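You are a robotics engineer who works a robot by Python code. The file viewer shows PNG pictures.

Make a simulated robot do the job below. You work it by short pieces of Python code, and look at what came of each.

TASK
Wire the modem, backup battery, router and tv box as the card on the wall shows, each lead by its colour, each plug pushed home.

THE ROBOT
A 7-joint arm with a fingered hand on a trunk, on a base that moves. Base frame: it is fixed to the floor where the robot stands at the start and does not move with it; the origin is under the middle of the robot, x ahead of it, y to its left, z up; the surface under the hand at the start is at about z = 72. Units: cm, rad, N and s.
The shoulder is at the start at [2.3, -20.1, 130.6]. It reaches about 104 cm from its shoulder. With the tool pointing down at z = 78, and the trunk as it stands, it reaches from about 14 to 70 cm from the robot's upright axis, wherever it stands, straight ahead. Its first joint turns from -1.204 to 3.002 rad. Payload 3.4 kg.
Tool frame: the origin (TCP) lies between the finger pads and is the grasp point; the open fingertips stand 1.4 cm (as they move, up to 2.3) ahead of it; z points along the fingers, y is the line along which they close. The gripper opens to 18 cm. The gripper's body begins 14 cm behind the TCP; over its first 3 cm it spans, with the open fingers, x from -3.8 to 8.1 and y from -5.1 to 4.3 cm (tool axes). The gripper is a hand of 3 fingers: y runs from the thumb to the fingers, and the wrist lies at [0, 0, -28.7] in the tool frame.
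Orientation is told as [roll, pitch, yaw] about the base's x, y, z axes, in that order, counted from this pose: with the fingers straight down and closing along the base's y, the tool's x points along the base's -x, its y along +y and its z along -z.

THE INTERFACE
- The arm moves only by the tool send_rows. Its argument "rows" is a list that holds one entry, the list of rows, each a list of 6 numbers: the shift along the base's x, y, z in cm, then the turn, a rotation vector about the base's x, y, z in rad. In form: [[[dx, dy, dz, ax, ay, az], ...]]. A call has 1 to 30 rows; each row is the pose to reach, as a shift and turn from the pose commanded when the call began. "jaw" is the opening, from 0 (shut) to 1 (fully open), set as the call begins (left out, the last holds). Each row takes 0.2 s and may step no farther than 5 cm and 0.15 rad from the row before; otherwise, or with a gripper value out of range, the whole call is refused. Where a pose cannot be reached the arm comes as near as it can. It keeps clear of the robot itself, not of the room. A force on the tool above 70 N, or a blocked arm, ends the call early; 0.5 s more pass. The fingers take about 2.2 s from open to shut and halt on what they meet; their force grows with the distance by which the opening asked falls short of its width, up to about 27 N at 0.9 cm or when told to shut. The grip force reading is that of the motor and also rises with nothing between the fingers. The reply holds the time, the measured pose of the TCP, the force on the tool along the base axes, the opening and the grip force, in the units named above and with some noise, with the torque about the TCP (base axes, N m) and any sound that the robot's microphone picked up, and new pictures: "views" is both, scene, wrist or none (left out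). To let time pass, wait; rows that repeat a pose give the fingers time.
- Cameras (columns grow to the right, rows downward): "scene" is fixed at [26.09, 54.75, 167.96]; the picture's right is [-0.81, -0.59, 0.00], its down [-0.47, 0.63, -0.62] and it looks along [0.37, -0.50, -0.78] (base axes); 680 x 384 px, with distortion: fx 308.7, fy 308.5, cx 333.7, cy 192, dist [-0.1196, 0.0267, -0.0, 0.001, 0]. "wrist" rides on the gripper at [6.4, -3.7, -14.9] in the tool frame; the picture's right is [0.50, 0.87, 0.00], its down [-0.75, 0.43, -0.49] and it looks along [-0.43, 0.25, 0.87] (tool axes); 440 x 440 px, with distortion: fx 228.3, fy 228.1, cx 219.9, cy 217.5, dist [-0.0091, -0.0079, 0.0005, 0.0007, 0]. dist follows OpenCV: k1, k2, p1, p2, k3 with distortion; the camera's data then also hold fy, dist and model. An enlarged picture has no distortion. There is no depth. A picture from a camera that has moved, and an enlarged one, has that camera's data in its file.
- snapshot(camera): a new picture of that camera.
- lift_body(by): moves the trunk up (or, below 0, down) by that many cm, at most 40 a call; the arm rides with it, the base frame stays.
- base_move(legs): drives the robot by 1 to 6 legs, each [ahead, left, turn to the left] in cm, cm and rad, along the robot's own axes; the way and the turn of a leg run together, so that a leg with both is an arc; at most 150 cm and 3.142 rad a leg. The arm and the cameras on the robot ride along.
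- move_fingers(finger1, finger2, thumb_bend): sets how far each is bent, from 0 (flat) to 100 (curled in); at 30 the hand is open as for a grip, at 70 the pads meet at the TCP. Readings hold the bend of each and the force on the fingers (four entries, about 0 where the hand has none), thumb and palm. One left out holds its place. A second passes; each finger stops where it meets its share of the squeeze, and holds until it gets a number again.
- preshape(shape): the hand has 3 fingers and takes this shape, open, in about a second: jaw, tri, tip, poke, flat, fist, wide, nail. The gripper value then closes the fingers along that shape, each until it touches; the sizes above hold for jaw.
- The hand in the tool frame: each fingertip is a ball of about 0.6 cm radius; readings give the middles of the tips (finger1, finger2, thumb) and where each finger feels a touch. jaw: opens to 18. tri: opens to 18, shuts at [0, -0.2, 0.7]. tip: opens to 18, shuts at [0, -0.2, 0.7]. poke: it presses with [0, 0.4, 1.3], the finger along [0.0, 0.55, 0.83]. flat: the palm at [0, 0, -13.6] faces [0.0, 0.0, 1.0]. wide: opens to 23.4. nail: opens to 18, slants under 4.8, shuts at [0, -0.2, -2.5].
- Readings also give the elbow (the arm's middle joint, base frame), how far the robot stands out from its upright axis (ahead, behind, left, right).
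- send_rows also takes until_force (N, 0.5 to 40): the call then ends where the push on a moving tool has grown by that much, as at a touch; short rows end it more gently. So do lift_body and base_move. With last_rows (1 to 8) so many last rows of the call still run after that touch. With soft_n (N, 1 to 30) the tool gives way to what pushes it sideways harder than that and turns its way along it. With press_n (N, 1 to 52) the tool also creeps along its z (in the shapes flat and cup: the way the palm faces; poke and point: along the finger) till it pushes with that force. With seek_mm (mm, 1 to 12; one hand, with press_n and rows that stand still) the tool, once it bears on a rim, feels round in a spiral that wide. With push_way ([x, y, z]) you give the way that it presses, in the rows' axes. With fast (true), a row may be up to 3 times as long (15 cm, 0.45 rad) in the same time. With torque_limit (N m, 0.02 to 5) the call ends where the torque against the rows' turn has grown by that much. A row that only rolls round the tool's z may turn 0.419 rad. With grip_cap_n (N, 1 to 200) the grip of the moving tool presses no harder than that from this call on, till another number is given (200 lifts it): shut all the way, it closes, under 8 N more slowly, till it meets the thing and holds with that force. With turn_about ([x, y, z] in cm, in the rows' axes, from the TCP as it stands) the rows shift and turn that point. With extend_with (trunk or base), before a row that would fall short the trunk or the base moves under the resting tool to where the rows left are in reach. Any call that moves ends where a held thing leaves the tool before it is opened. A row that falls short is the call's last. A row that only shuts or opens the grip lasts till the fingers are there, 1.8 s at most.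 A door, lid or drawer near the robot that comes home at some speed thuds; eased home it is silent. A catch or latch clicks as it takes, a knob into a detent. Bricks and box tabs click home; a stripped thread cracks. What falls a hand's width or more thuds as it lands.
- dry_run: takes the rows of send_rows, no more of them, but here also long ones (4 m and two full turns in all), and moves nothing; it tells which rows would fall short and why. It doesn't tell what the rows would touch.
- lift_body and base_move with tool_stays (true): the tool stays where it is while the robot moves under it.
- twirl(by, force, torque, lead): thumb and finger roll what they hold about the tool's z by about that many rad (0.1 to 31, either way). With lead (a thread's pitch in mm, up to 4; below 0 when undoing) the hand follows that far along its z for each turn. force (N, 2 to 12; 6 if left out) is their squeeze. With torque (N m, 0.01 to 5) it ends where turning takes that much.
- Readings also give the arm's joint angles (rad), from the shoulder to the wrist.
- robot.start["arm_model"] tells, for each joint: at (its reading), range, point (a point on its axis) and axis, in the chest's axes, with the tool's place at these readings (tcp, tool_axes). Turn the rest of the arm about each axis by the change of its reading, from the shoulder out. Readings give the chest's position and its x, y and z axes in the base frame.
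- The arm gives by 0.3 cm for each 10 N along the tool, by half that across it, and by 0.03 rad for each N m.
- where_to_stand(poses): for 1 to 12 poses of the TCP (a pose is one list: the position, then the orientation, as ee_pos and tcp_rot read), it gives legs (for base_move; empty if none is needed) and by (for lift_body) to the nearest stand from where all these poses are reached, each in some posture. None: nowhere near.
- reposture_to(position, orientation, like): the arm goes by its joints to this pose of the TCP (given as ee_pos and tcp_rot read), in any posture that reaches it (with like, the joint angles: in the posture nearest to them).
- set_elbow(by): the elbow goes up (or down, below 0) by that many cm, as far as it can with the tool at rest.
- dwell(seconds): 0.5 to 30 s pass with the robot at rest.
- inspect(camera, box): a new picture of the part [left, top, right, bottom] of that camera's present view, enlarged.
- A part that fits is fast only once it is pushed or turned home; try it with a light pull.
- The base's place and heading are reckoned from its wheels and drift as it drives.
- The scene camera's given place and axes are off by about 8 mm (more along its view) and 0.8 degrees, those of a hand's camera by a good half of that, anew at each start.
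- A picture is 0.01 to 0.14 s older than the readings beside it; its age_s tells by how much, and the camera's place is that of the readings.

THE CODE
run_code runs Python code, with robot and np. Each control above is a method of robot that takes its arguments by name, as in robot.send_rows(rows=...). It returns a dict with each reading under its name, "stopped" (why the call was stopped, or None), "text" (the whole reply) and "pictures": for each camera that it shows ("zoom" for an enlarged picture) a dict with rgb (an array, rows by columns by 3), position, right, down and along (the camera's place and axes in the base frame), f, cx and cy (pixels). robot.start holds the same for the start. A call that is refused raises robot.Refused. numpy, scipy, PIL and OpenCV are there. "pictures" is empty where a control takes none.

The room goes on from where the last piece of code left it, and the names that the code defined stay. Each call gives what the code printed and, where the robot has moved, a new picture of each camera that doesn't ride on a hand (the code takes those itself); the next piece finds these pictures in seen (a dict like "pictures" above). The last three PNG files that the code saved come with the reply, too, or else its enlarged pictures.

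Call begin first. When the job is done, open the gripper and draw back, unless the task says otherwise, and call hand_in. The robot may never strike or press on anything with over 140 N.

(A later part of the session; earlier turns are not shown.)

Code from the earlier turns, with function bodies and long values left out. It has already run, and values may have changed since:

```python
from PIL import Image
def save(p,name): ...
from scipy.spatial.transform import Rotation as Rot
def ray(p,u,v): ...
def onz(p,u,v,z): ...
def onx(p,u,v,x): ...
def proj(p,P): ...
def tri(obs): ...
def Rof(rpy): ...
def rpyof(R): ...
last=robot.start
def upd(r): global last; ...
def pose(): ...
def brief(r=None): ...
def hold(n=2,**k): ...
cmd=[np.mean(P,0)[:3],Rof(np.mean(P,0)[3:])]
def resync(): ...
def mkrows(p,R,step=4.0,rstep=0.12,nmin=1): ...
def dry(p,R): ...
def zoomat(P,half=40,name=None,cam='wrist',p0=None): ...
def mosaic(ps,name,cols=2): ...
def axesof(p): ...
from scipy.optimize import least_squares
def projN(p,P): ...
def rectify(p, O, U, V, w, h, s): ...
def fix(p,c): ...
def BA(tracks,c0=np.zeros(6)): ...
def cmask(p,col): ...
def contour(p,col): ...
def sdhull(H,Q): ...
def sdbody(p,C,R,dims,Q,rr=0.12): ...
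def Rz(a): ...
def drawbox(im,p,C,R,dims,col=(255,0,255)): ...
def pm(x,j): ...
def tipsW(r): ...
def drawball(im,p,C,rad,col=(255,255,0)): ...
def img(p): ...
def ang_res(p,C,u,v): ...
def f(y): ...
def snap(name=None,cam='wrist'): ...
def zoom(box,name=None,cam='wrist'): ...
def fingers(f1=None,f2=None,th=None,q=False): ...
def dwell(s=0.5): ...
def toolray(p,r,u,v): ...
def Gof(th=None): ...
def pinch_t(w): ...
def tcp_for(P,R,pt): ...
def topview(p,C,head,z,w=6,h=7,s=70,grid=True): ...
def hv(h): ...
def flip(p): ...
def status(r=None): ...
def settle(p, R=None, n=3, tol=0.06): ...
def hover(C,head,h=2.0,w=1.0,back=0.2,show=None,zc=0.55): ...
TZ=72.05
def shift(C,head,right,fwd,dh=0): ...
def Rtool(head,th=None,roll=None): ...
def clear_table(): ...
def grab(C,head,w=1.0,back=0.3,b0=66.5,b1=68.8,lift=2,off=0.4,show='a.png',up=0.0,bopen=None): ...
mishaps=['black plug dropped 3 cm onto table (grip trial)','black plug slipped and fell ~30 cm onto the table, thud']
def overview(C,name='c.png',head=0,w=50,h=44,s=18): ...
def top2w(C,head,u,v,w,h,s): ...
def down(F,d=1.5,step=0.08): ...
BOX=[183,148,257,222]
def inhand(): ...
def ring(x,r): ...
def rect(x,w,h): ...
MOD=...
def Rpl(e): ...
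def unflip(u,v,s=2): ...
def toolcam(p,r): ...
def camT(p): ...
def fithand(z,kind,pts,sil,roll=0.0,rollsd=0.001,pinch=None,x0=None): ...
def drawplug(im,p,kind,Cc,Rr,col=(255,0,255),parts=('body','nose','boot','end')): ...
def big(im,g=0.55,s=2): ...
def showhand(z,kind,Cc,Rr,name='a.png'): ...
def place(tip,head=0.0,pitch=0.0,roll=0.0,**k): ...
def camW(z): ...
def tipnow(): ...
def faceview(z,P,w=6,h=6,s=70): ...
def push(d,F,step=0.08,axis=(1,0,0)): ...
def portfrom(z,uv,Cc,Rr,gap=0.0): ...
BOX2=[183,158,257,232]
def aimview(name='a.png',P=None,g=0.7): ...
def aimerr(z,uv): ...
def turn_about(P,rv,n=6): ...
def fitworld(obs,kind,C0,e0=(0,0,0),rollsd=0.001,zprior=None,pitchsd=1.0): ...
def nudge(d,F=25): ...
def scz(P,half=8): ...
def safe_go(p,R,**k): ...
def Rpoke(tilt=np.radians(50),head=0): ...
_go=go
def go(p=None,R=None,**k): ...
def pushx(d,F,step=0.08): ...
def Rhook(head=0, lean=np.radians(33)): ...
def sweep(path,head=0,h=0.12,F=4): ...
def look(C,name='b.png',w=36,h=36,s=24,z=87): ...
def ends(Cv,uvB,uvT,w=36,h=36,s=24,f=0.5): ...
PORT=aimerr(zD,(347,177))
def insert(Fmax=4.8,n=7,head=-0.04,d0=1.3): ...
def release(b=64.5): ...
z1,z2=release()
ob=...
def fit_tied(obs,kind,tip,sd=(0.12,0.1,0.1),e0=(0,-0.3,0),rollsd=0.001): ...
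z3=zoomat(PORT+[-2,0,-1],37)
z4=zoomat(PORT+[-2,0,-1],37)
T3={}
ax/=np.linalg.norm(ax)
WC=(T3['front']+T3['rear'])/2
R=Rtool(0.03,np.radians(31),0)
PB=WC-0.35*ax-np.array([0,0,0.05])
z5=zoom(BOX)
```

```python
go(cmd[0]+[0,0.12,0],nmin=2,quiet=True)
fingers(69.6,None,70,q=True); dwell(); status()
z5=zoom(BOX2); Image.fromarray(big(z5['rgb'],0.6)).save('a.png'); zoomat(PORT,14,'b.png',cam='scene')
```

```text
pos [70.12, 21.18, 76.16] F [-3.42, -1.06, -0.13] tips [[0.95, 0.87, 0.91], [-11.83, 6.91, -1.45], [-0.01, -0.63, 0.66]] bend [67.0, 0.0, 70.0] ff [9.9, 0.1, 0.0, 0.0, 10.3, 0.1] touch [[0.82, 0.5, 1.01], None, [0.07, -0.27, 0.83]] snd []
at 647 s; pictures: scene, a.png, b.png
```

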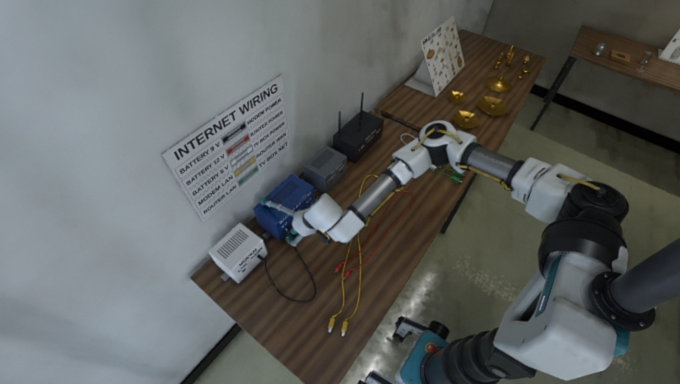

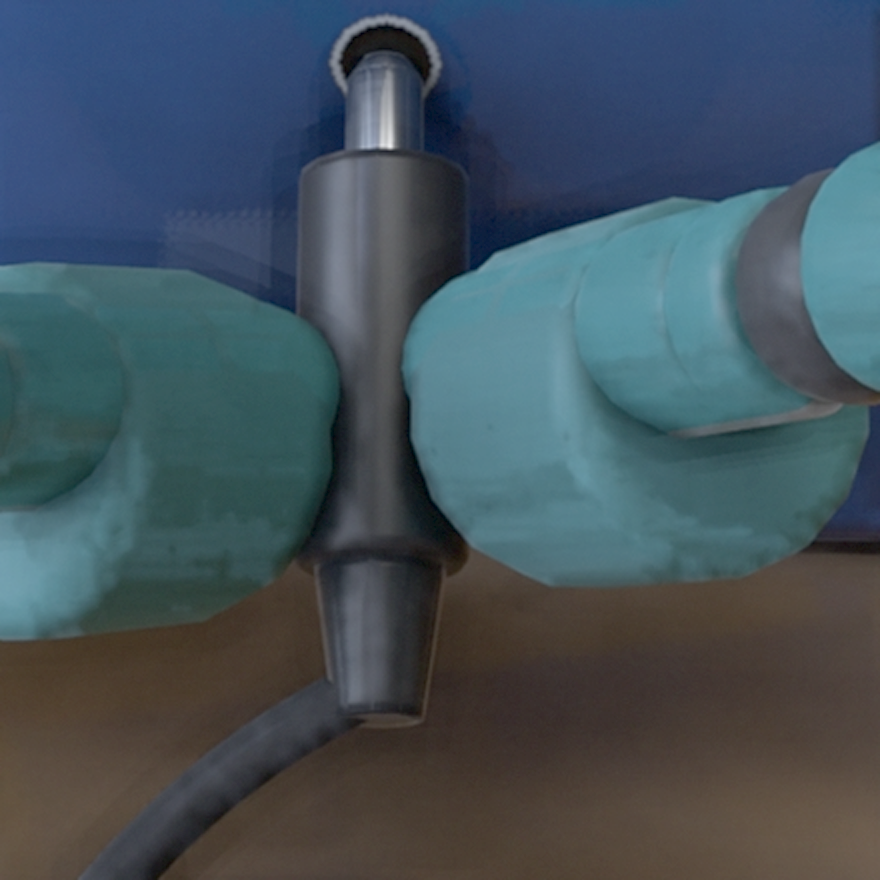

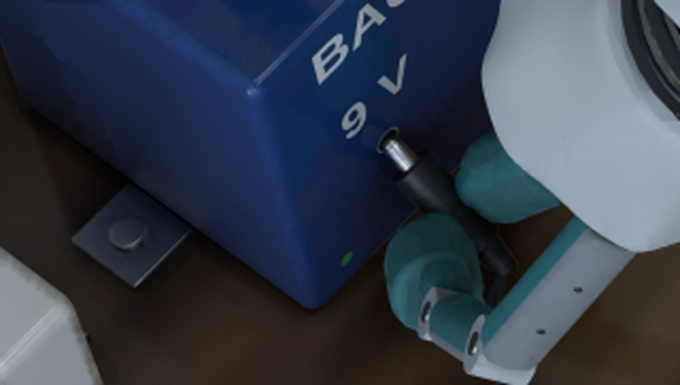

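```python
HC,HR=fithand(z5,'barrel',[((-2.3,0,0),(384,716)),((-1.4,0,0),(382,562)),((1.4,0,0),(384,177))],[('body',(384,150)),('body',(300,185)),('body',(468,185)),('body',(297,555)),('body',(467,555)),('nose',(385,50)),('nose',(346,100)),('nose',(424,100))],x0=np.array([0,0,0,0,-0.65,0]))
nudge([-0.25,0,0])
print('world rpy',Rot.from_matrix(cmd[1]@HR).as_euler('xyz').round(3).tolist(),'tip',tipnow(),PORT)
Pt=tipnow(); Q=Rot.from_rotvec([0,0.58,0]).as_matrix(); print(dry(Pt+Q@(cmd[0]-Pt),Q@cmd[1])[:200]); print(last['elbow'],last['joint angles'])
```

```text
in hand: offset [ 0.35 -0.12  0.09] roll,pitch,yaw [-0.0, -0.534, 0.002] res [0.6, 2.0, -0.2, -3.0, -0.0, -0.8, -1.6, 0.2, 0.2, -1.0, -1.5, -0.3, -0.3, 0.1, 0.8, 0.9, -0.0] sd [0.083, 0.007, 0.065, 0.001, 0.022, 0.005]
cmd [70.15 21.41 76.35] ee [70.06, 21.25, 76.24] F [-1.53, -1.0, -0.06] ff 9.5 10.1 heard None touch [[0.85, 0.44, 1.06], [0.1, -0.34, 0.91]]
world rpy [-0.0, -0.604, 0.032] tip [72.61 21.69 76.84] [72.45 21.41 76.79]
every row is in reach
fingertips at the last pose, as now bent (base frame): [[69.8, 22.4, 76.9], [84.1, 21.6, 78.7], [70.0, 20.9, 77.1]]
[39.61, -11.05, 110.55] [1.386, 0.368, -1.859, 1.651, 0.717, -1.154, 0.51]
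at 648 s; pictures: scene
```

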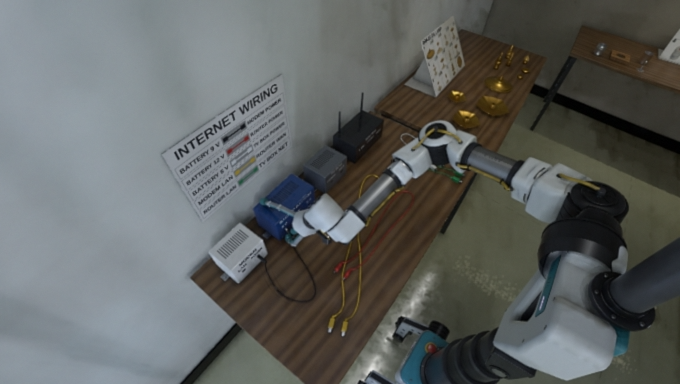

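```python
go(cmd[0]+[-1.5,0,-0.2],step=0.3,quiet=True); status()
R=Rtool(0,np.radians(38),0); PT=(np.array(last['touch'][0])+np.array(last['touch'][2]))/2
go(tcp_for([62,20,75.8],R,PT),R,step=0.7,quiet=True)
go(tcp_for([58.5,19,75.0],R,PT),R,step=0.7,quiet=True); dwell(); status()
ims=[big(zoom(BOX2)['rgb'],0.6,1)]
for i in range(5):
    nudge([0,0,-0.33],F=5); ims.append(big(zoom(BOX2)['rgb'],0.6,1))
    if last['mean force'][2]>3.5 or last['finger forces'][0]<3: break
mosaic(ims,'a.png',3); print(tipsW(last))
```

```text
pos [68.65, 21.28, 76.18] F [0.2, -0.7, 0.8] tips [[0.83, 0.98, 0.88], [-11.83, 6.91, -1.45], [0.03, -0.41, 0.58]] bend [67.0, 0.0, 71.0] ff [9.4, 0.0, 0.0, 0.0, 9.6, 0.1] touch [[0.67, 0.53, 1.12], None, [0.21, -0.2, 0.96]] snd []
STOP stopped in row 5: the held thing left the tool; the commanded pose is now the measured one
pos [58.12, 18.61, 75.93] F [0.04, -0.02, 0.0] tips [[0.66, 0.46, 0.82], [-11.83, 6.91, -1.45], [-0.03, -0.61, 0.69]] bend [69.0, 0.0, 70.0] ff [0.0, 0.0, 0.0, 0.0, 0.1, 0.0] touch None snd []
cmd [58.09 18.64 75.67] ee [58.23, 18.75, 75.76] F [-0.02, -0.21, 0.08] ff 0.0 0.0 heard None touch None
[[58.47 19.48 74.9 ]
 [68.12 18.85 85.35]
 [58.44 18.21 75.05]]
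at 656 s; pictures: scene, a.png
```

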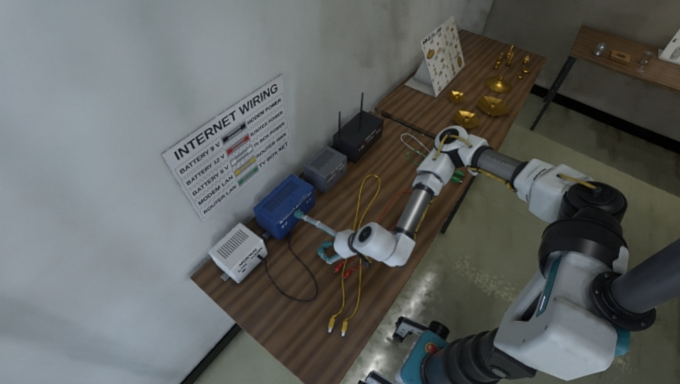

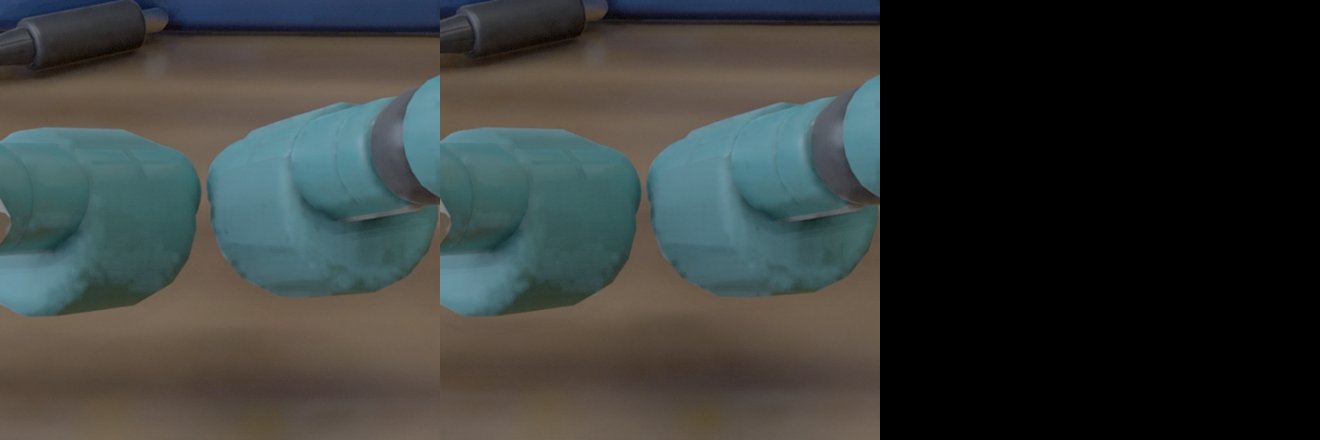

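```python
mishaps.append('second black plug slipped out of the pinch three times, from 1.5-3 cm')
resync(); go(cmd[0]+[-1,0,8],step=1.5,quiet=True)
w=look([60,24])
```

```text
at 662 s; pictures: scene, b.png
```

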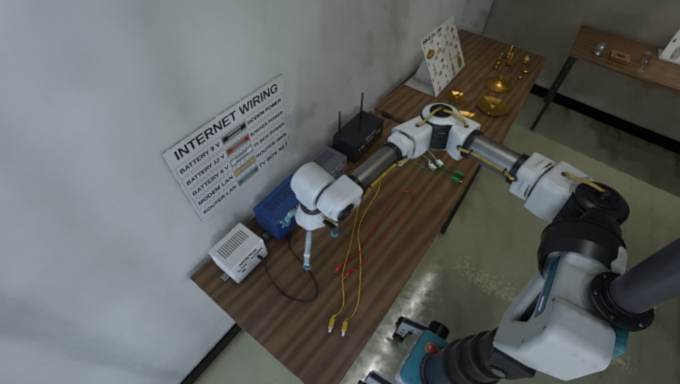

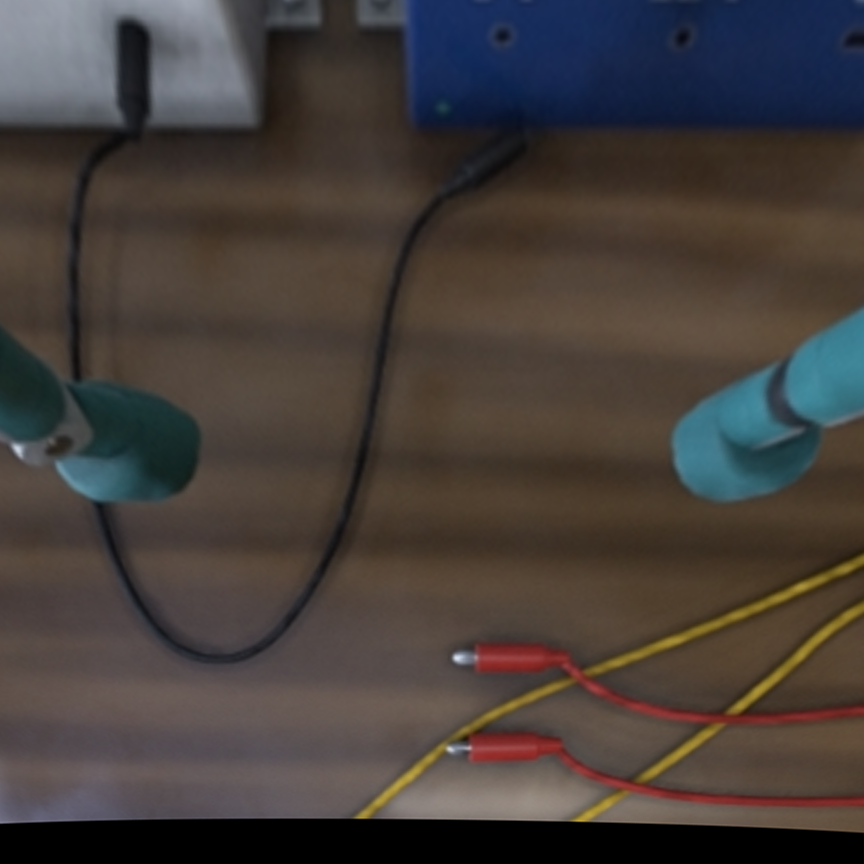

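```python
sweep([(53.3,32.5),(49,32.8),(45.3,34)],F=2.5)
w=look([58,26])
```

```text
tip at touch [53.15 32.22 72.42]
t 679.6 pos [48.59, 32.87, 73.37] rot [-0.581, 0.001, 1.568] F [-0.2, -0.6, 0.0] w 0.0 gf 0.0 stop None
STOP stopped in row 13: the force on the tool changed by as much as was asked; the commanded pose now lies on the row's line, as far along as the tool got
t 683.0 pos [45.33, 33.82, 73.39] rot [-0.582, 0.001, 1.57] F [2.1, 0.1, 1.0] w 0.0 gf 0.1 stop stopped in row 13: the force on the tool changed by as much as was asked; the commanded pose now lies on the row's line, as far along as the tool got
at 692 s; pictures: scene, b.png
```

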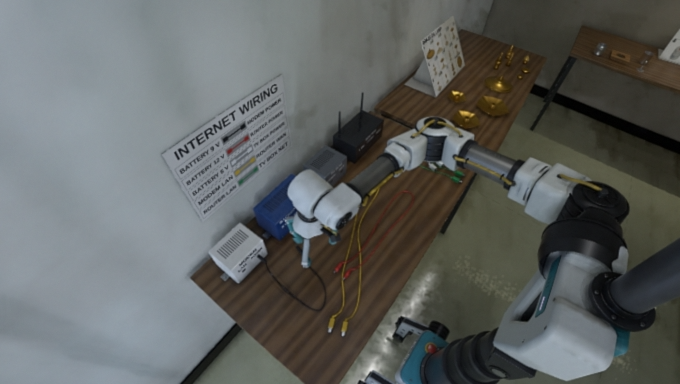

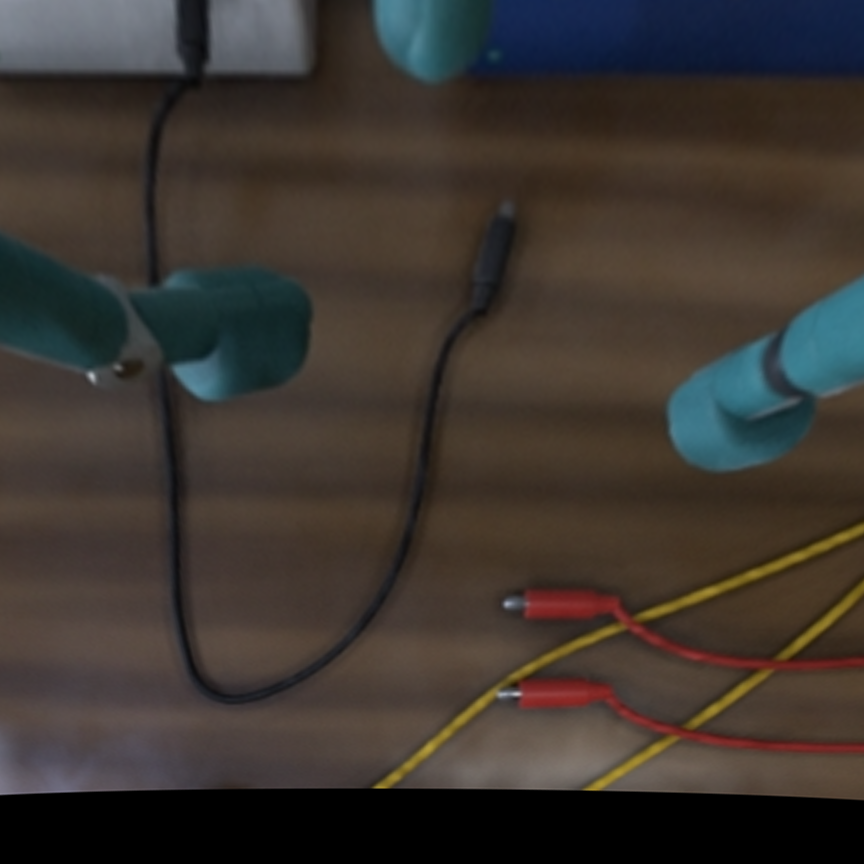

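```python
C,head=ends([58,26],(479,313),(508,203)); C[0]-=0.3; print(C,head)
fingers(64.5,52,65,q=True)
R=Rtool(head); safe_go(tcp_for(C+[-3,0,7],R,pinch_t(1)),R,step=2,quiet=True)
z=hover(C,head,h=2.5,show='a.png'); print(tipsW(last))
```

```text
[64.95 23.44 72.65] -0.25777114223429687
[[64.81 25.32 74.9 ]
 [69.32 22.29 77.42]
 [64.15 22.04 74.95]]
at 696 s; pictures: scene, a.png
```

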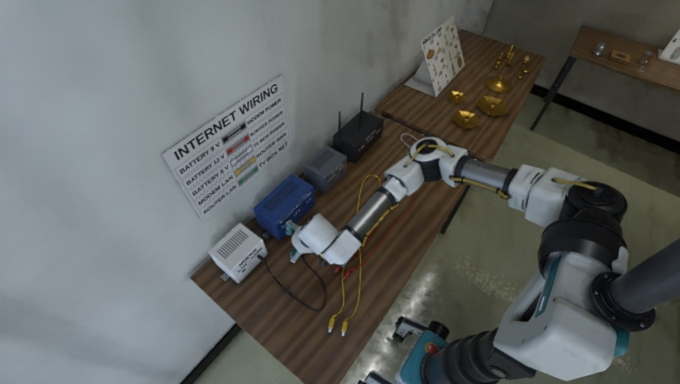

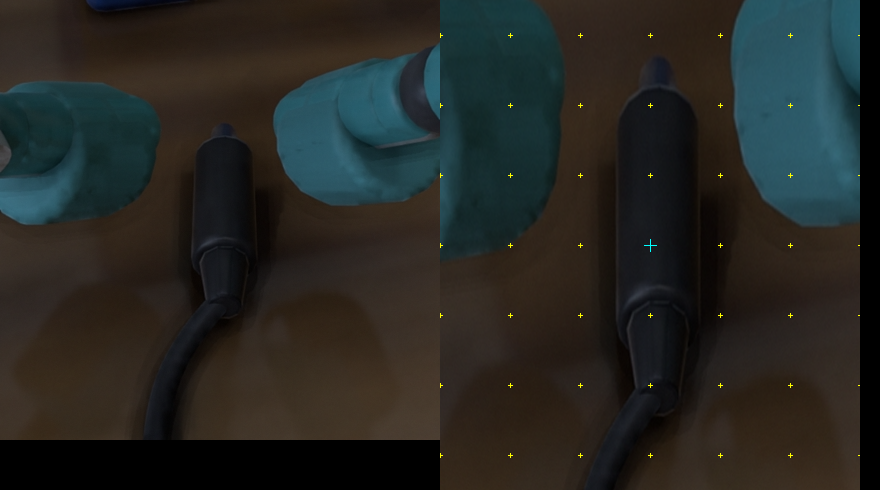

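```python
C,head=shift(C,head,0.12,0.15,0.0)
grab(C,head,back=0.1,b0=66.5,b1=68.6,lift=1.0,up=0.03)
def held(): return last['finger forces'][0]>1.5 and last['finger forces'][4]>1.5
if held():
    CP=cmd[1].T@(np.array([C[0],C[1],TZ+0.6+1.0])-cmd[0])
    R=Rtool(np.radians(22)); go(tcp_for([58,16,73.8],R,CP),R,step=0.7,rstep=0.05,quiet=True)
    go(tcp_for([54.3,10.5,73.6],R,CP),R,step=0.5,quiet=True); dwell(); status()
    z=zoom([165,120,275,230]); mosaic([big(z['rgb'],0.7,1),topview(z,[54.3,10.5],np.radians(22),TZ+0.2)],'b.png')
```

```text
pos [65.2, 23.3, 73.92] F [0.03, -0.1, 0.9] tips [[1.35, 0.79, 0.65], [-4.08, 2.27, 0.67], [0.06, -1.54, 0.75]] bend [66.0, 52.0, 66.0] ff [0.1, 0.0, 0.0, 0.1, 0.8, 0.0] touch [None, None, [0.38, -1.77, 1.51]] snd []
pos [65.18, 23.28, 73.99] F [0.02, 0.42, -0.04] tips [[1.35, 0.79, 0.65], [-4.08, 2.27, 0.67], [-0.01, -1.54, 0.66]] bend [66.0, 52.0, 66.0] ff [0.0, 0.0, 0.1, 0.1, 0.0, 0.0] touch None snd []
[[65.14, 24.69, 73.05], [64.47, 22.07, 73.07]]
pos [65.2, 23.29, 73.99] F [0.3, -0.01, 1.03] tips [[0.97, 0.61, 0.79], [-4.08, 2.27, 0.67], [0.03, -0.82, 0.65]] bend [68.0, 52.0, 69.0] ff [4.8, 0.0, 0.1, 0.0, 4.8, 0.0] touch [[0.79, 0.25, 0.97], None, [0.31, -0.65, 0.9]] snd []
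[[65.34, 24.29, 73.04], [64.93, 22.64, 73.22]]
pos [65.21, 23.31, 74.84] F [-0.25, 0.33, 0.29] tips [[0.86, 0.53, 0.7], [-4.08, 2.27, 0.67], [0.03, -0.82, 0.65]] bend [68.0, 52.0, 69.0] ff [4.1, 0.0, 0.1, 0.0, 3.9, 0.0] touch [[0.97, 0.19, 1.31], None, [0.31, -0.79, 1.16]] snd []
STOP stopped in row 15: the held thing left the tool; the commanded pose is now the measured one
pos [54.38, 10.76, 75.03] F [-0.27, -0.15, 0.16] tips [[0.86, 0.53, 0.7], [-4.08, 2.27, 0.67], [-0.07, -0.86, 0.74]] bend [68.0, 52.0, 69.0] ff [0.0, 0.0, 0.0, 0.0, 0.0, 0.0] touch None snd []
at 718 s; pictures: scene, a.png, b.png
```

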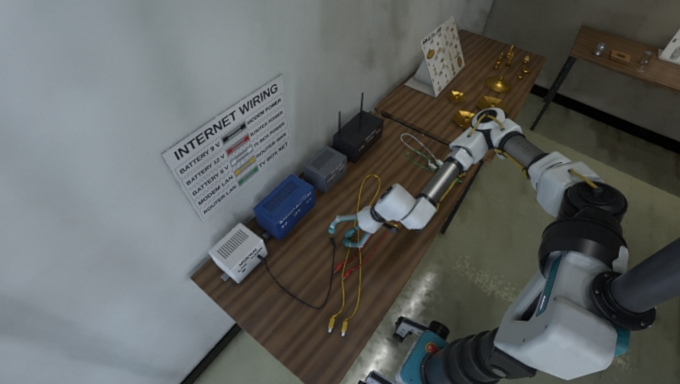

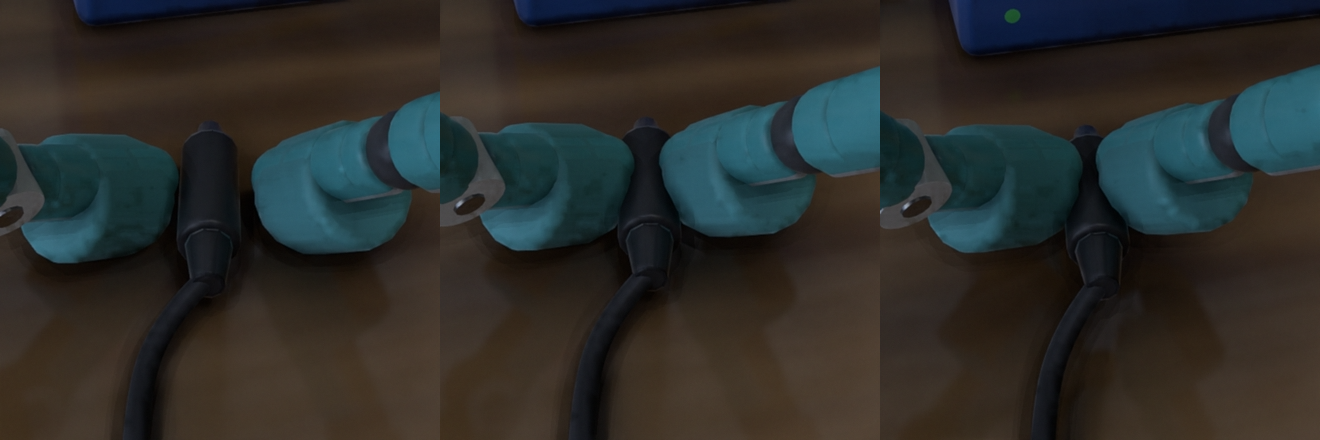

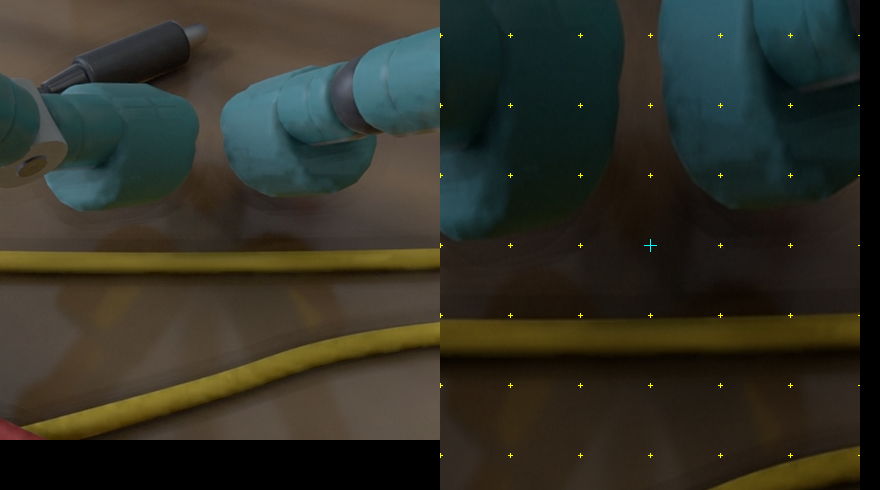

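```python
resync(); go(cmd[0]+[0,0,3],step=1,quiet=True)
A=onz(z,*unflip(45,88,1),TZ+0.6); B=onz(z,*unflip(205,33,1),TZ+0.6); C=(A+B)/2; head=np.arctan2(*(B-A)[[1,0]]); print(C,head)
fingers(64.5,0,65,q=True); dwell(1)
R=Rtool(head); safe_go(tcp_for(C+[0,0,4],R,pinch_t(1)),R,step=1.5,quiet=True)
z=hover(C,head,h=2.5,show='a.png'); print(tipsW(last))
```

```text
[58.11 14.33 72.65] -0.6055020404809202
[[58.55 16.02 74.97]
 [67.68  7.76 83.57]
 [56.72 13.31 74.92]]
at 725 s; pictures: scene, a.png
```

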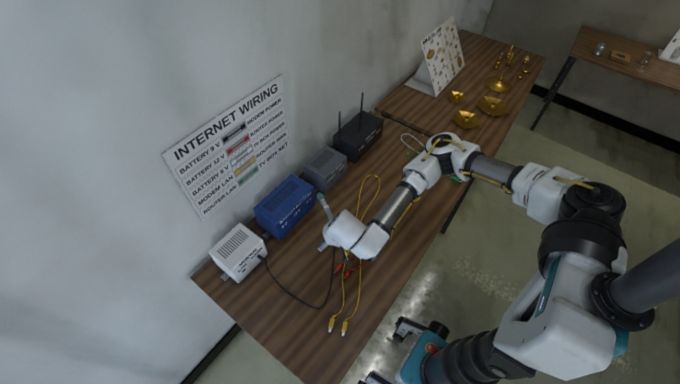

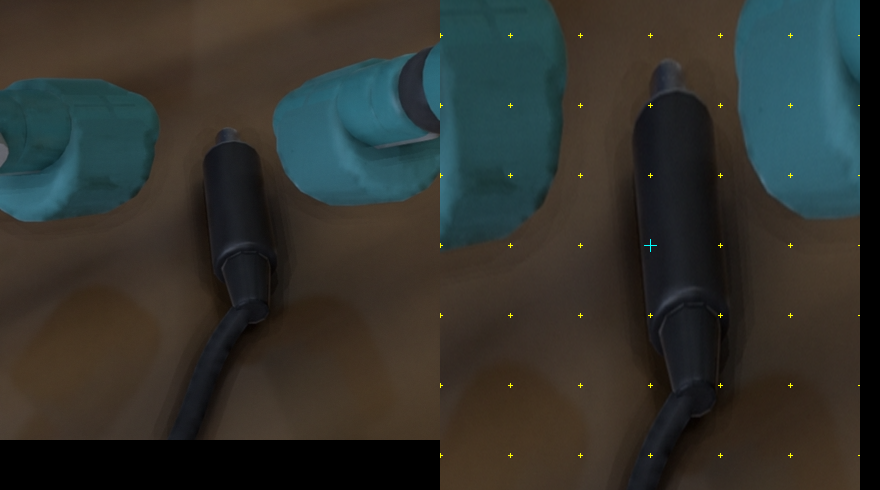

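```python
C,head=shift(C,head,0.45,0.12,0.1)
a,l=hv(head); R=Rtool(head)
fingers(68.8,None,69.2,q=True); dwell(1); status()
PT=(np.array(last['fingertips'][0])+np.array(last['fingertips'][2]))/2; print(PT,pinch_t(0.6))
go(tcp_for(np.array([C[0],C[1],TZ+2.0])-0.3*a,R,PT),R,step=0.5,quiet=True); dwell(); print(tipsW(last)[[0,2]])
ims=[big(zoom(BOX2)['rgb'],0.6,1)]
for i in range(10):
    nudge([0,0,-0.2]); print('   ',tipsW(last)[[0,2]].round(2).tolist()); ims.append(big(zoom(BOX2)['rgb'],0.6,1))
    if last['mean force'][2]>8: break
mosaic(ims[::-1][:9][::-1],'a.png',3)
```

```text
pos [58.04, 14.33, 76.04] F [0.02, -0.09, -0.18] tips [[0.9, 0.5, 0.65], [-12.0, 6.86, -1.52], [-0.04, -0.86, 0.65]] bend [68.0, 0.0, 69.0] ff [0.0, 0.0, 0.0, 0.1, 0.0, 0.1] touch None snd []
[ 0.43 -0.18  0.65] [ 0.46 -0.27  0.7 ]
[[58.01 14.8  74.05]
 [57.31 13.3  74.14]]
cmd [57.77 13.94 74.64] ee [57.77, 13.76, 74.54] F [0.1, -0.12, 0.11] ff 0.2 0.0 heard None touch None
    [[58.03, 14.61, 73.71], [57.34, 13.11, 73.8]]
cmd [57.77 13.94 74.44] ee [57.9, 13.88, 74.48] F [-0.05, 0.35, 0.1] ff 0.0 0.1 heard None touch None
    [[58.16, 14.73, 73.65], [57.47, 13.23, 73.74]]
cmd [57.77 13.94 74.24] ee [57.77, 13.86, 74.14] F [0.45, -0.05, 1.03] ff 0.4 0.6 heard None touch [[0.87, -0.04, 1.0], [0.29, -0.72, 0.93]]
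    [[58.03, 14.74, 73.27], [57.34, 13.21, 73.4]]
cmd [57.77 13.94 74.04] ee [57.67, 13.89, 74.15] F [0.06, -0.06, 2.39] ff 1.7 1.3 heard None touch [[0.75, 0.24, 1.08], [0.27, -0.45, 1.01]]
    [[58.16, 14.81, 73.2], [57.26, 13.29, 73.46]]
cmd [57.77 13.94 73.84] ee [57.68, 13.86, 73.92] F [-0.37, -1.06, 4.54] ff 0.7 5.0 heard None touch [[1.16, 0.06, 0.82], [0.3, -0.75, 1.03]]
    [[57.72, 15.14, 72.85], [57.21, 13.09, 72.96]]
cmd [57.77 13.94 73.64] ee [57.64, 13.91, 73.82] F [-0.74, 1.84, 7.47] ff 3.5 5.5 heard None touch [[0.65, 0.69, 1.17], [0.15, -0.31, 0.77]]
    [[58.5, 14.85, 72.84], [57.36, 13.47, 73.29]]
STOP stopped in row 3: the held thing left the tool; the commanded pose is 
cmd [57.97 13.9  74.07] ee [57.97, 13.9, 74.07] F [-0.54, -0.8, 5.53] ff 6.5 0.0 heard None touch [[0.24, 0.24, 1.06], None]
    [[58.66, 14.26, 73.89], [57.19, 12.88, 72.93]]
cmd [57.97 13.9  73.87] ee [57.76, 13.96, 73.98] F [0.5, -1.01, 5.37] ff 2.3 0.1 heard None touch [[1.07, 0.04, 1.1], None]
    [[57.82, 15.11, 72.9], [57.37, 13.28, 73.04]]
cmd [57.97 13.9  73.67] ee [57.82, 13.9, 73.48] F [-1.32, 0.35, 4.36] ff 1.4 0.7 heard None touch [[0.87, 0.63, 1.41], [0.26, -0.65, 1.33]]
    [[58.45, 14.91, 72.76], [57.54, 13.34, 72.71]]
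STOP stopped in row 3: the held thing left the tool; the commanded pose is 
cmd [57.83 13.99 73.29] ee [57.83, 13.99, 73.29] F [-1.29, -0.16, 5.07] ff 0.2 2.0 heard None touch [None, [0.36, -0.68, 1.16]]
    [[59.31, 14.09, 72.96], [57.61, 13.56, 72.68]]
at 746 s; pictures: scene, a.png
```

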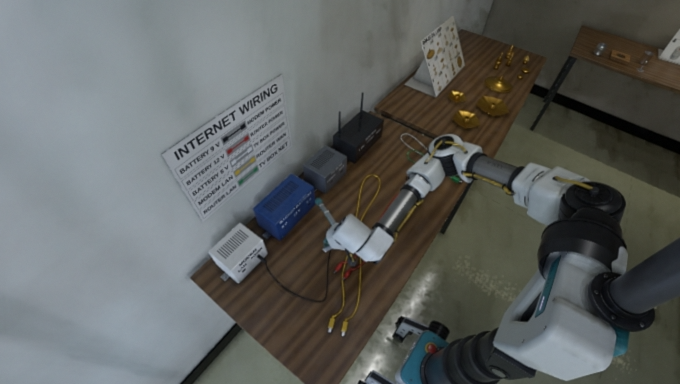

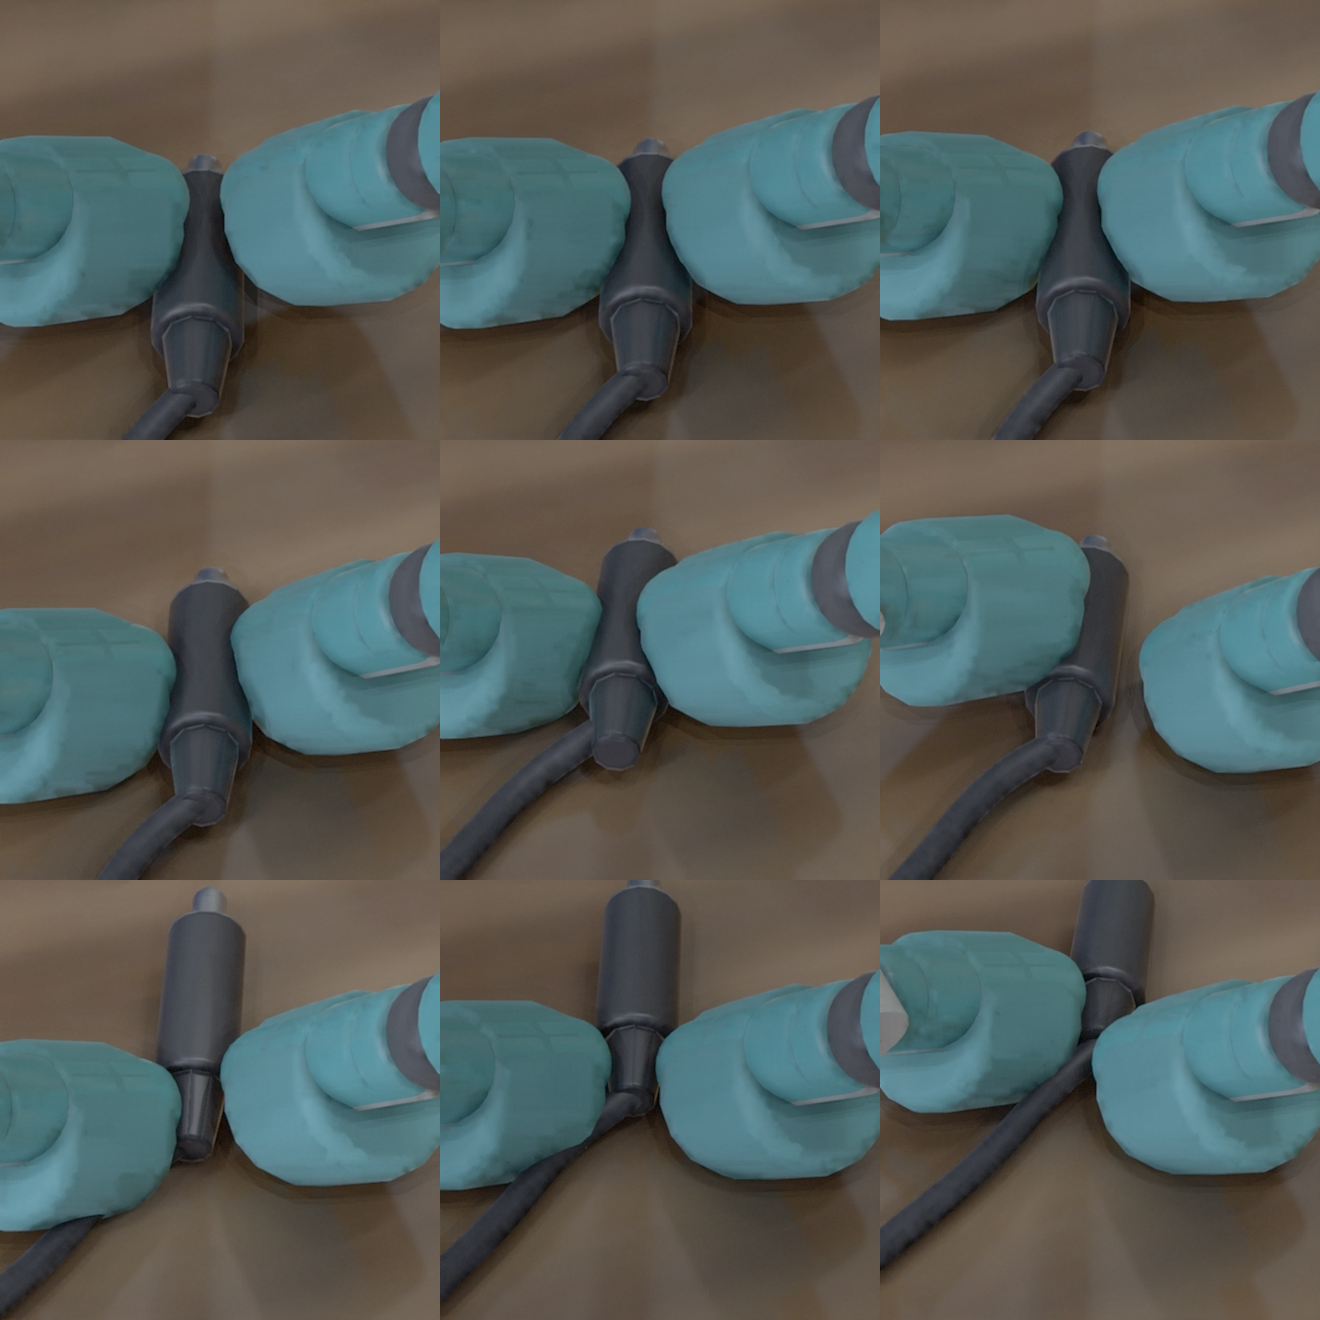

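```python
fingers(64,None,64.4,q=True); resync(); go(cmd[0]+[0,0,2.5],step=0.5,quiet=True)
C,head=shift(C,head,0.3,2.2,-0.05)
z=hover(C,head,h=2.5,show='a.png'); print(C,head,tipsW(last))
```

```text
OFF by 0.6182232606429592 time_s: 751.0
ee_pos: [57.88, 13.98, 75.85]
tcp_rot: [0.231, -0.411, -1.073]
force: [0.4, -0.2, -0.1]
wrist_torque: [0.0, -0.01, 0.0]
gripper_width: 1.89
gripper_force: 0.1
shape: fingers
bend: [64.0, 0.0, 64.0]
finger forces: [0.0, 0.0, 0.0, 0.0, 0.0, 0.0]
fingertips: [[1.71, 0.96, 0.66], [-12.0, 6.86, -1.52], [-0.03, -1.91, 0.65]]
joint angles: [1.241, 0.463, -1.726, 1.948, 0.712, -1.651, 1.023]
OFF by 0.6793452758933554 time_s: 751.8
ee_pos: [59.88, 12.11, 75.55]
tcp_rot: [0.228, -0.421, -1.123]
force: [-0.3, -0.2, -0.4]
wrist_torque: [-0.02, 0.01, 0.03]
gripper_width: 1.89
gripper_force: 0.1
shape: fingers
bend: [64.0, 0.0, 64.0]
finger forces: [0.0, 0.0, 0.0, 0.1, 0.1, 0.0]
fingertips: [[1.71, 0.96, 0.66], [-12.0, 6.86, -1.52], [-0.03, -1.91, 0.65]]
joint angles: [1.241, 0.468, -1.712, 1.887, 0.719, -1.637, 1.0
[59.74 12.56 72.65] -0.5555020404809202 [[60.28 13.82 74.43]
 [69.81  6.1  83.21]
 [58.56 10.94 74.56]]
at 752 s; pictures: scene, a.png
```

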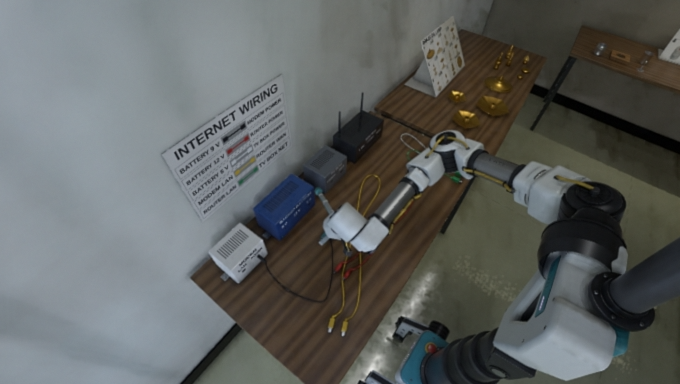

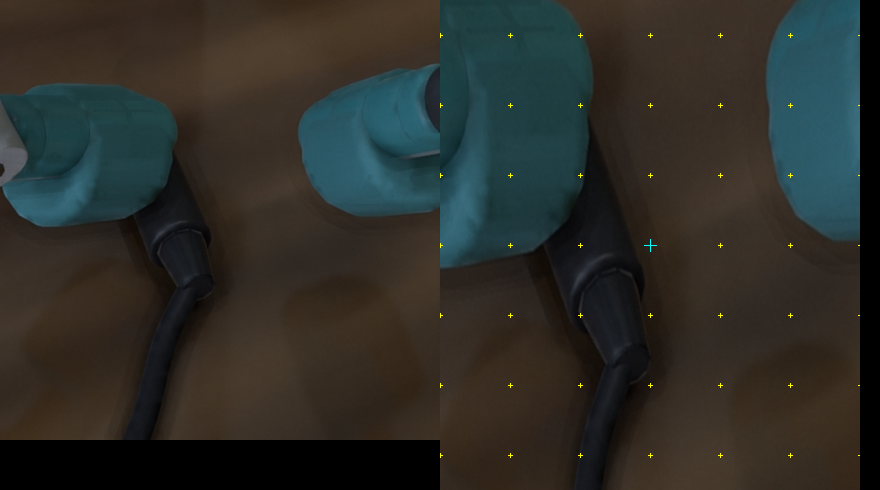

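```python
def go(p=None,R=None,**k):
    tgt=cmd[0].copy() if p is None else np.asarray(p,float)
    r=_go(p,R,**k)
    if r['stopped']: return r
    if 'short' in r['text']: print('SHORT:',[l for l in r['text'].split('\n') if 'short' in l]); dwell(); resync(); return r
    if np.linalg.norm(np.array(r['ee_pos'])-tgt)>0.42 and np.linalg.norm(r['force'])<1.8:
        dwell(); e=np.array(last['ee_pos'])-tgt
        if np.linalg.norm(e)>0.35 and np.linalg.norm(last['mean force'])<0.9:
            print('resync',e); cmd[0]=cmd[0]+e*0.9; k2=dict(k); k2['quiet']=True; k2['nmin']=2; r=_go(tgt,R,**k2)
    return r
import inspect as _i
def _go(p=None,R=None,step=4.0,rstep=0.12,nmin=1,quiet=False,**k):
    p=cmd[0].copy() if p is None else np.asarray(p,float); R=cmd[1].copy() if R is None else R
    while True:
        rows=mkrows(p,R,step,rstep,nmin); part=rows[:30]
        r=upd(robot.send_rows(rows=[part],**k))
        if r.get('heard'): print('HEARD',r['heard'])
        if r['stopped']:
            print('STOP',r['stopped'][:90]); dwell(); resync(); break
        cmd[0]=cmd[0]+np.array(part[-1][:3]); cmd[1]=Rot.from_rotvec(part[-1][3:]).as_matrix()@cmd[1]
        if len(rows)<=30: break
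    if not quiet: brief(r)
    return r
dwell(); resync()
fingers(64.5,42,65,q=True)
C,head=shift(C,head,-1.0,0.5,0.33)
z=hover(C,head,h=2.5,show='a.png'); print(C,head,tipsW(last))
```

```text
[60.69 13.15 72.65] -0.2255020404809202 [[60.55 14.98 74.98]
 [67.14 11.81 78.53]
 [59.94 11.79 75.04]]
at 756 s; pictures: scene, a.png
```

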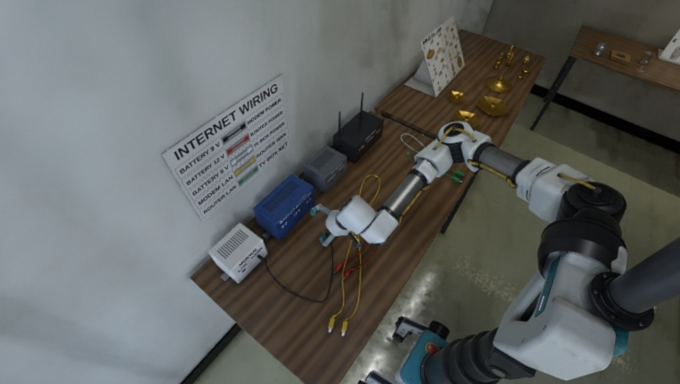

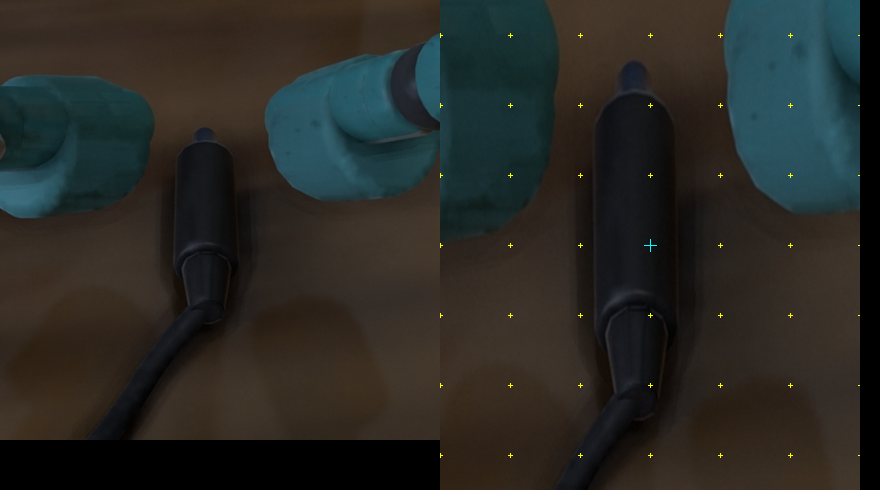

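```python
def quality():
    t=last.get('touch')
    if not t or t[0] is None or t[2] is None: return None
    dn=-Gof()[:,2]; f=last['fingertips']
    return round(float(np.mean([(np.array(t[i])-np.array(f[i]))@dn for i in(0,2)])),2)
def st2(tag=''):
    ff=last['finger forces']; print(tag,'z',last['ee_pos'][2],'F',last.get('mean force'),'ff',ff[0],ff[4],'tipz',tipsW(last)[[0,2],2],'q',quality(),'tips',last['fingertips'][0],last['fingertips'][2])
def grab(C,head,w=1.0,back=0.3,b0=66.5,b1=68.8,lift=0.8,off=0.4,show='a.png',up=0.0,zfix=None):
    a,l=hv(head); R=Rtool(head)
    p=tcp_for(np.array([C[0],C[1],TZ+0.6])-back*a+[0,0,2.0],R,pinch_t(w)); go(p,R,quiet=True)
    go(cmd[0]-[0,0,1.2],nmin=4,quiet=True,until_force=3)
    fingers(b0,None,b0+off,q=True)
    for i in range(20):
        go(cmd[0]-[0,0,0.1],nmin=1,quiet=True); dwell()
        if last['mean force'][2]>1.7: break
    st2('touch')
    for i in range(12):
        if last['mean force'][2]<0.5 and max(last['finger forces'])<0.3: break
        go(cmd[0]+[0,0,0.04],nmin=1,quiet=True); dwell()
    if up: go(cmd[0]+[0,0,up],nmin=2,quiet=True); dwell()
    st2('free')
    ims=[flip(zoom([165,130,275,240]))]
    fingers(b1,None,b1+off,q=True); dwell(); st2('shut')
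    ims.append(flip(zoom([165,130,275,240])))
    if lift:
        go(cmd[0]+[0,0,lift],step=0.3,quiet=True); dwell(1); st2('lift')
        ims.append(flip(zoom([165,130,275,240])))
    mosaic(ims,show,3)
C,head=shift(C,head,-0.2,0.08,0.02)
grab(C,head,back=0.15,b1=68.7)
```

```text
touch z 73.82 F [-0.62, -0.32, 4.09] ff 2.0 0.7 tipz [72.75 72.79] q 0.75 tips [1.4, 0.76, 0.76] [0.02, -1.45, 0.79]
STOP stopped in row 1: the held thing left the tool; the commanded pose is now the measured one
free z 73.91 F [-0.14, 0.24, -0.35] ff 0.1 0.0 tipz [72.96 72.89] q None tips [1.28, 0.83, 0.69] [0.05, -1.55, 0.75]
shut z 73.91 F [-0.1, -0.29, 0.08] ff 5.8 5.8 tipz [73.01 72.99] q 0.12 tips [0.99, 0.56, 0.7] [0.04, -1.03, 0.77]
lift z 74.66 F [-0.09, -0.41, -0.18] ff 5.7 5.7 tipz [73.76 73.74] q 0.15 tips [0.99, 0.56, 0.7] [0.04, -1.03, 0.77]
at 776 s; pictures: scene, a.png
```

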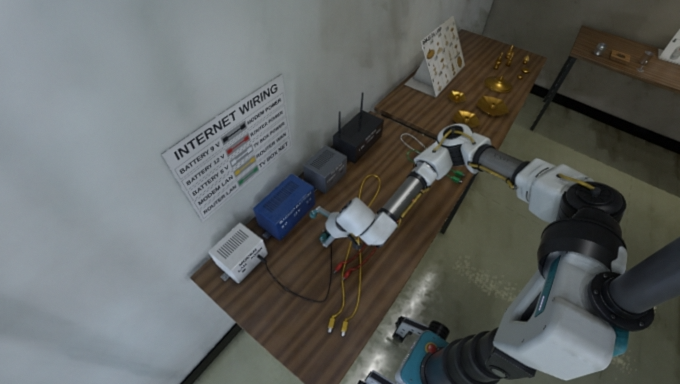

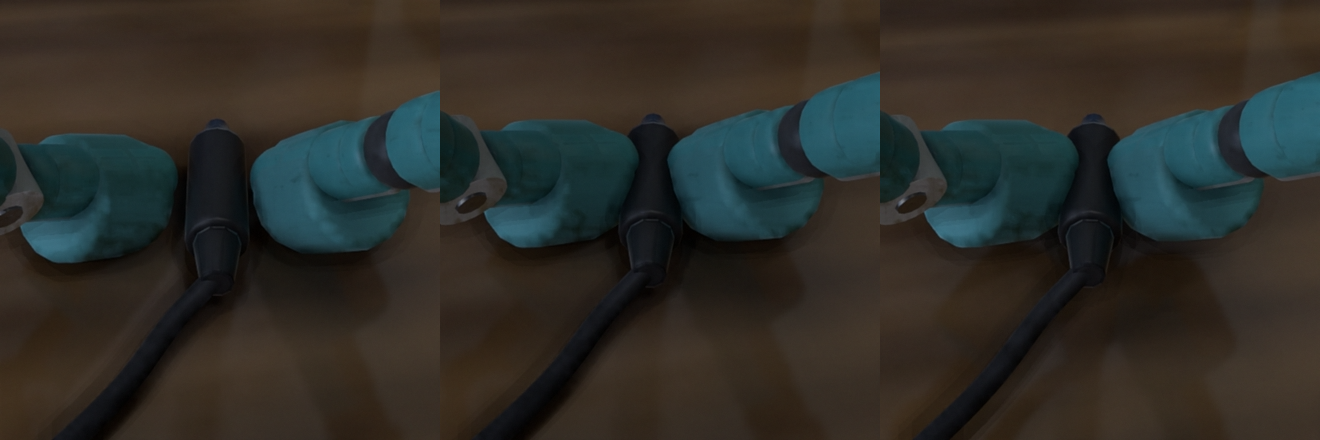

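```python
CP=cmd[1].T@(np.array([C[0],C[1],TZ+0.6+0.8])+0.1*hv(head)[0]-cmd[0])
H2=np.radians(22); R=Rtool(H2)
go(tcp_for([57.5,12,73.6],R,CP),R,step=0.5,rstep=0.05,quiet=True)
go(tcp_for([54.2,10.45,73.4],R,CP),R,step=0.4,quiet=True); dwell(); st2()
z=zoom([165,120,275,230]); mosaic([big(z['rgb'],0.7,1),topview(z,[54.2,10.45],H2,TZ+0.2),topview(z,[54.2,10.45],H2,73.4)],'b.png',3)
```

```text
z 74.67 F [0.12, -0.24, -0.05] ff 5.5 5.5 tipz [73.9  73.75] q 0.14 tips [0.76, 0.64, 0.68] [0.04, -1.03, 0.77]
at 782 s; pictures: scene, b.png
```

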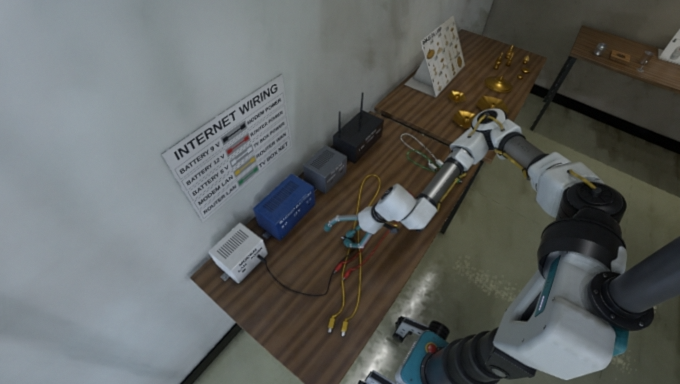

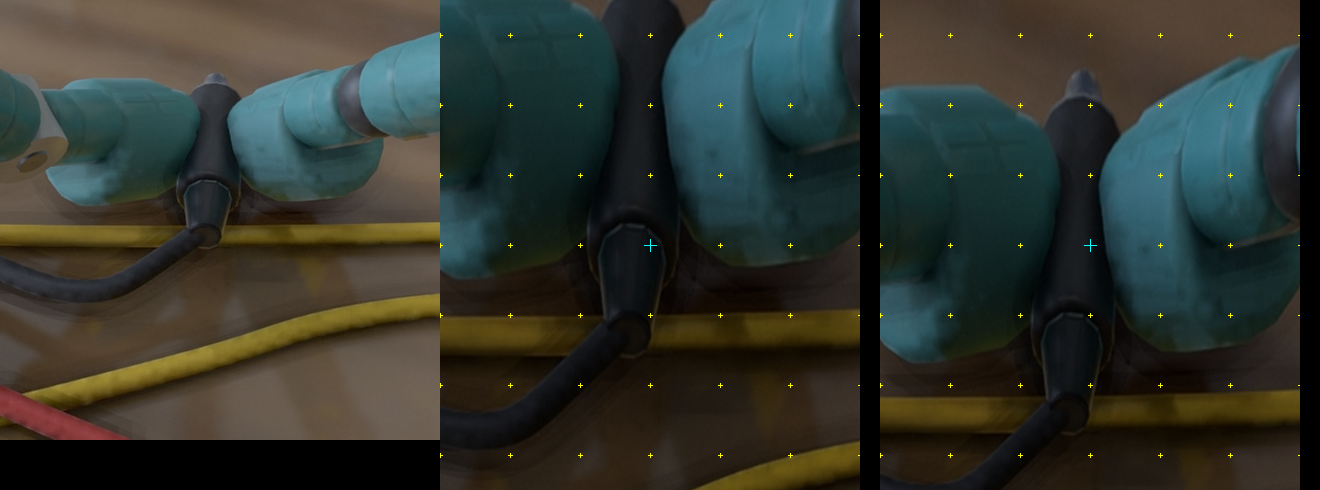

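```python
go(cmd[0]+[0,0,-0.4],step=0.1,until_force=2,quiet=True); dwell(); st2()
fingers(65,0,65.4,q=True); dwell(2); resync()
C=np.array([54.1,10.6,TZ+0.6]); head=H2
z=hover(C,head,h=2.5,show='a.png',zc=0.77); print(tipsW(last))
```

```text
z 74.25 F [0.64, -0.2, -0.15] ff 5.3 5.3 tipz [73.48 73.33] q 0.11 tips [0.76, 0.64, 0.68] [0.04, -1.03, 0.77]
[[53.19 11.8  75.12]
 [64.68 15.12 83.78]
 [54.24  8.97 75.12]]
at 788 s; pictures: scene, a.png
```

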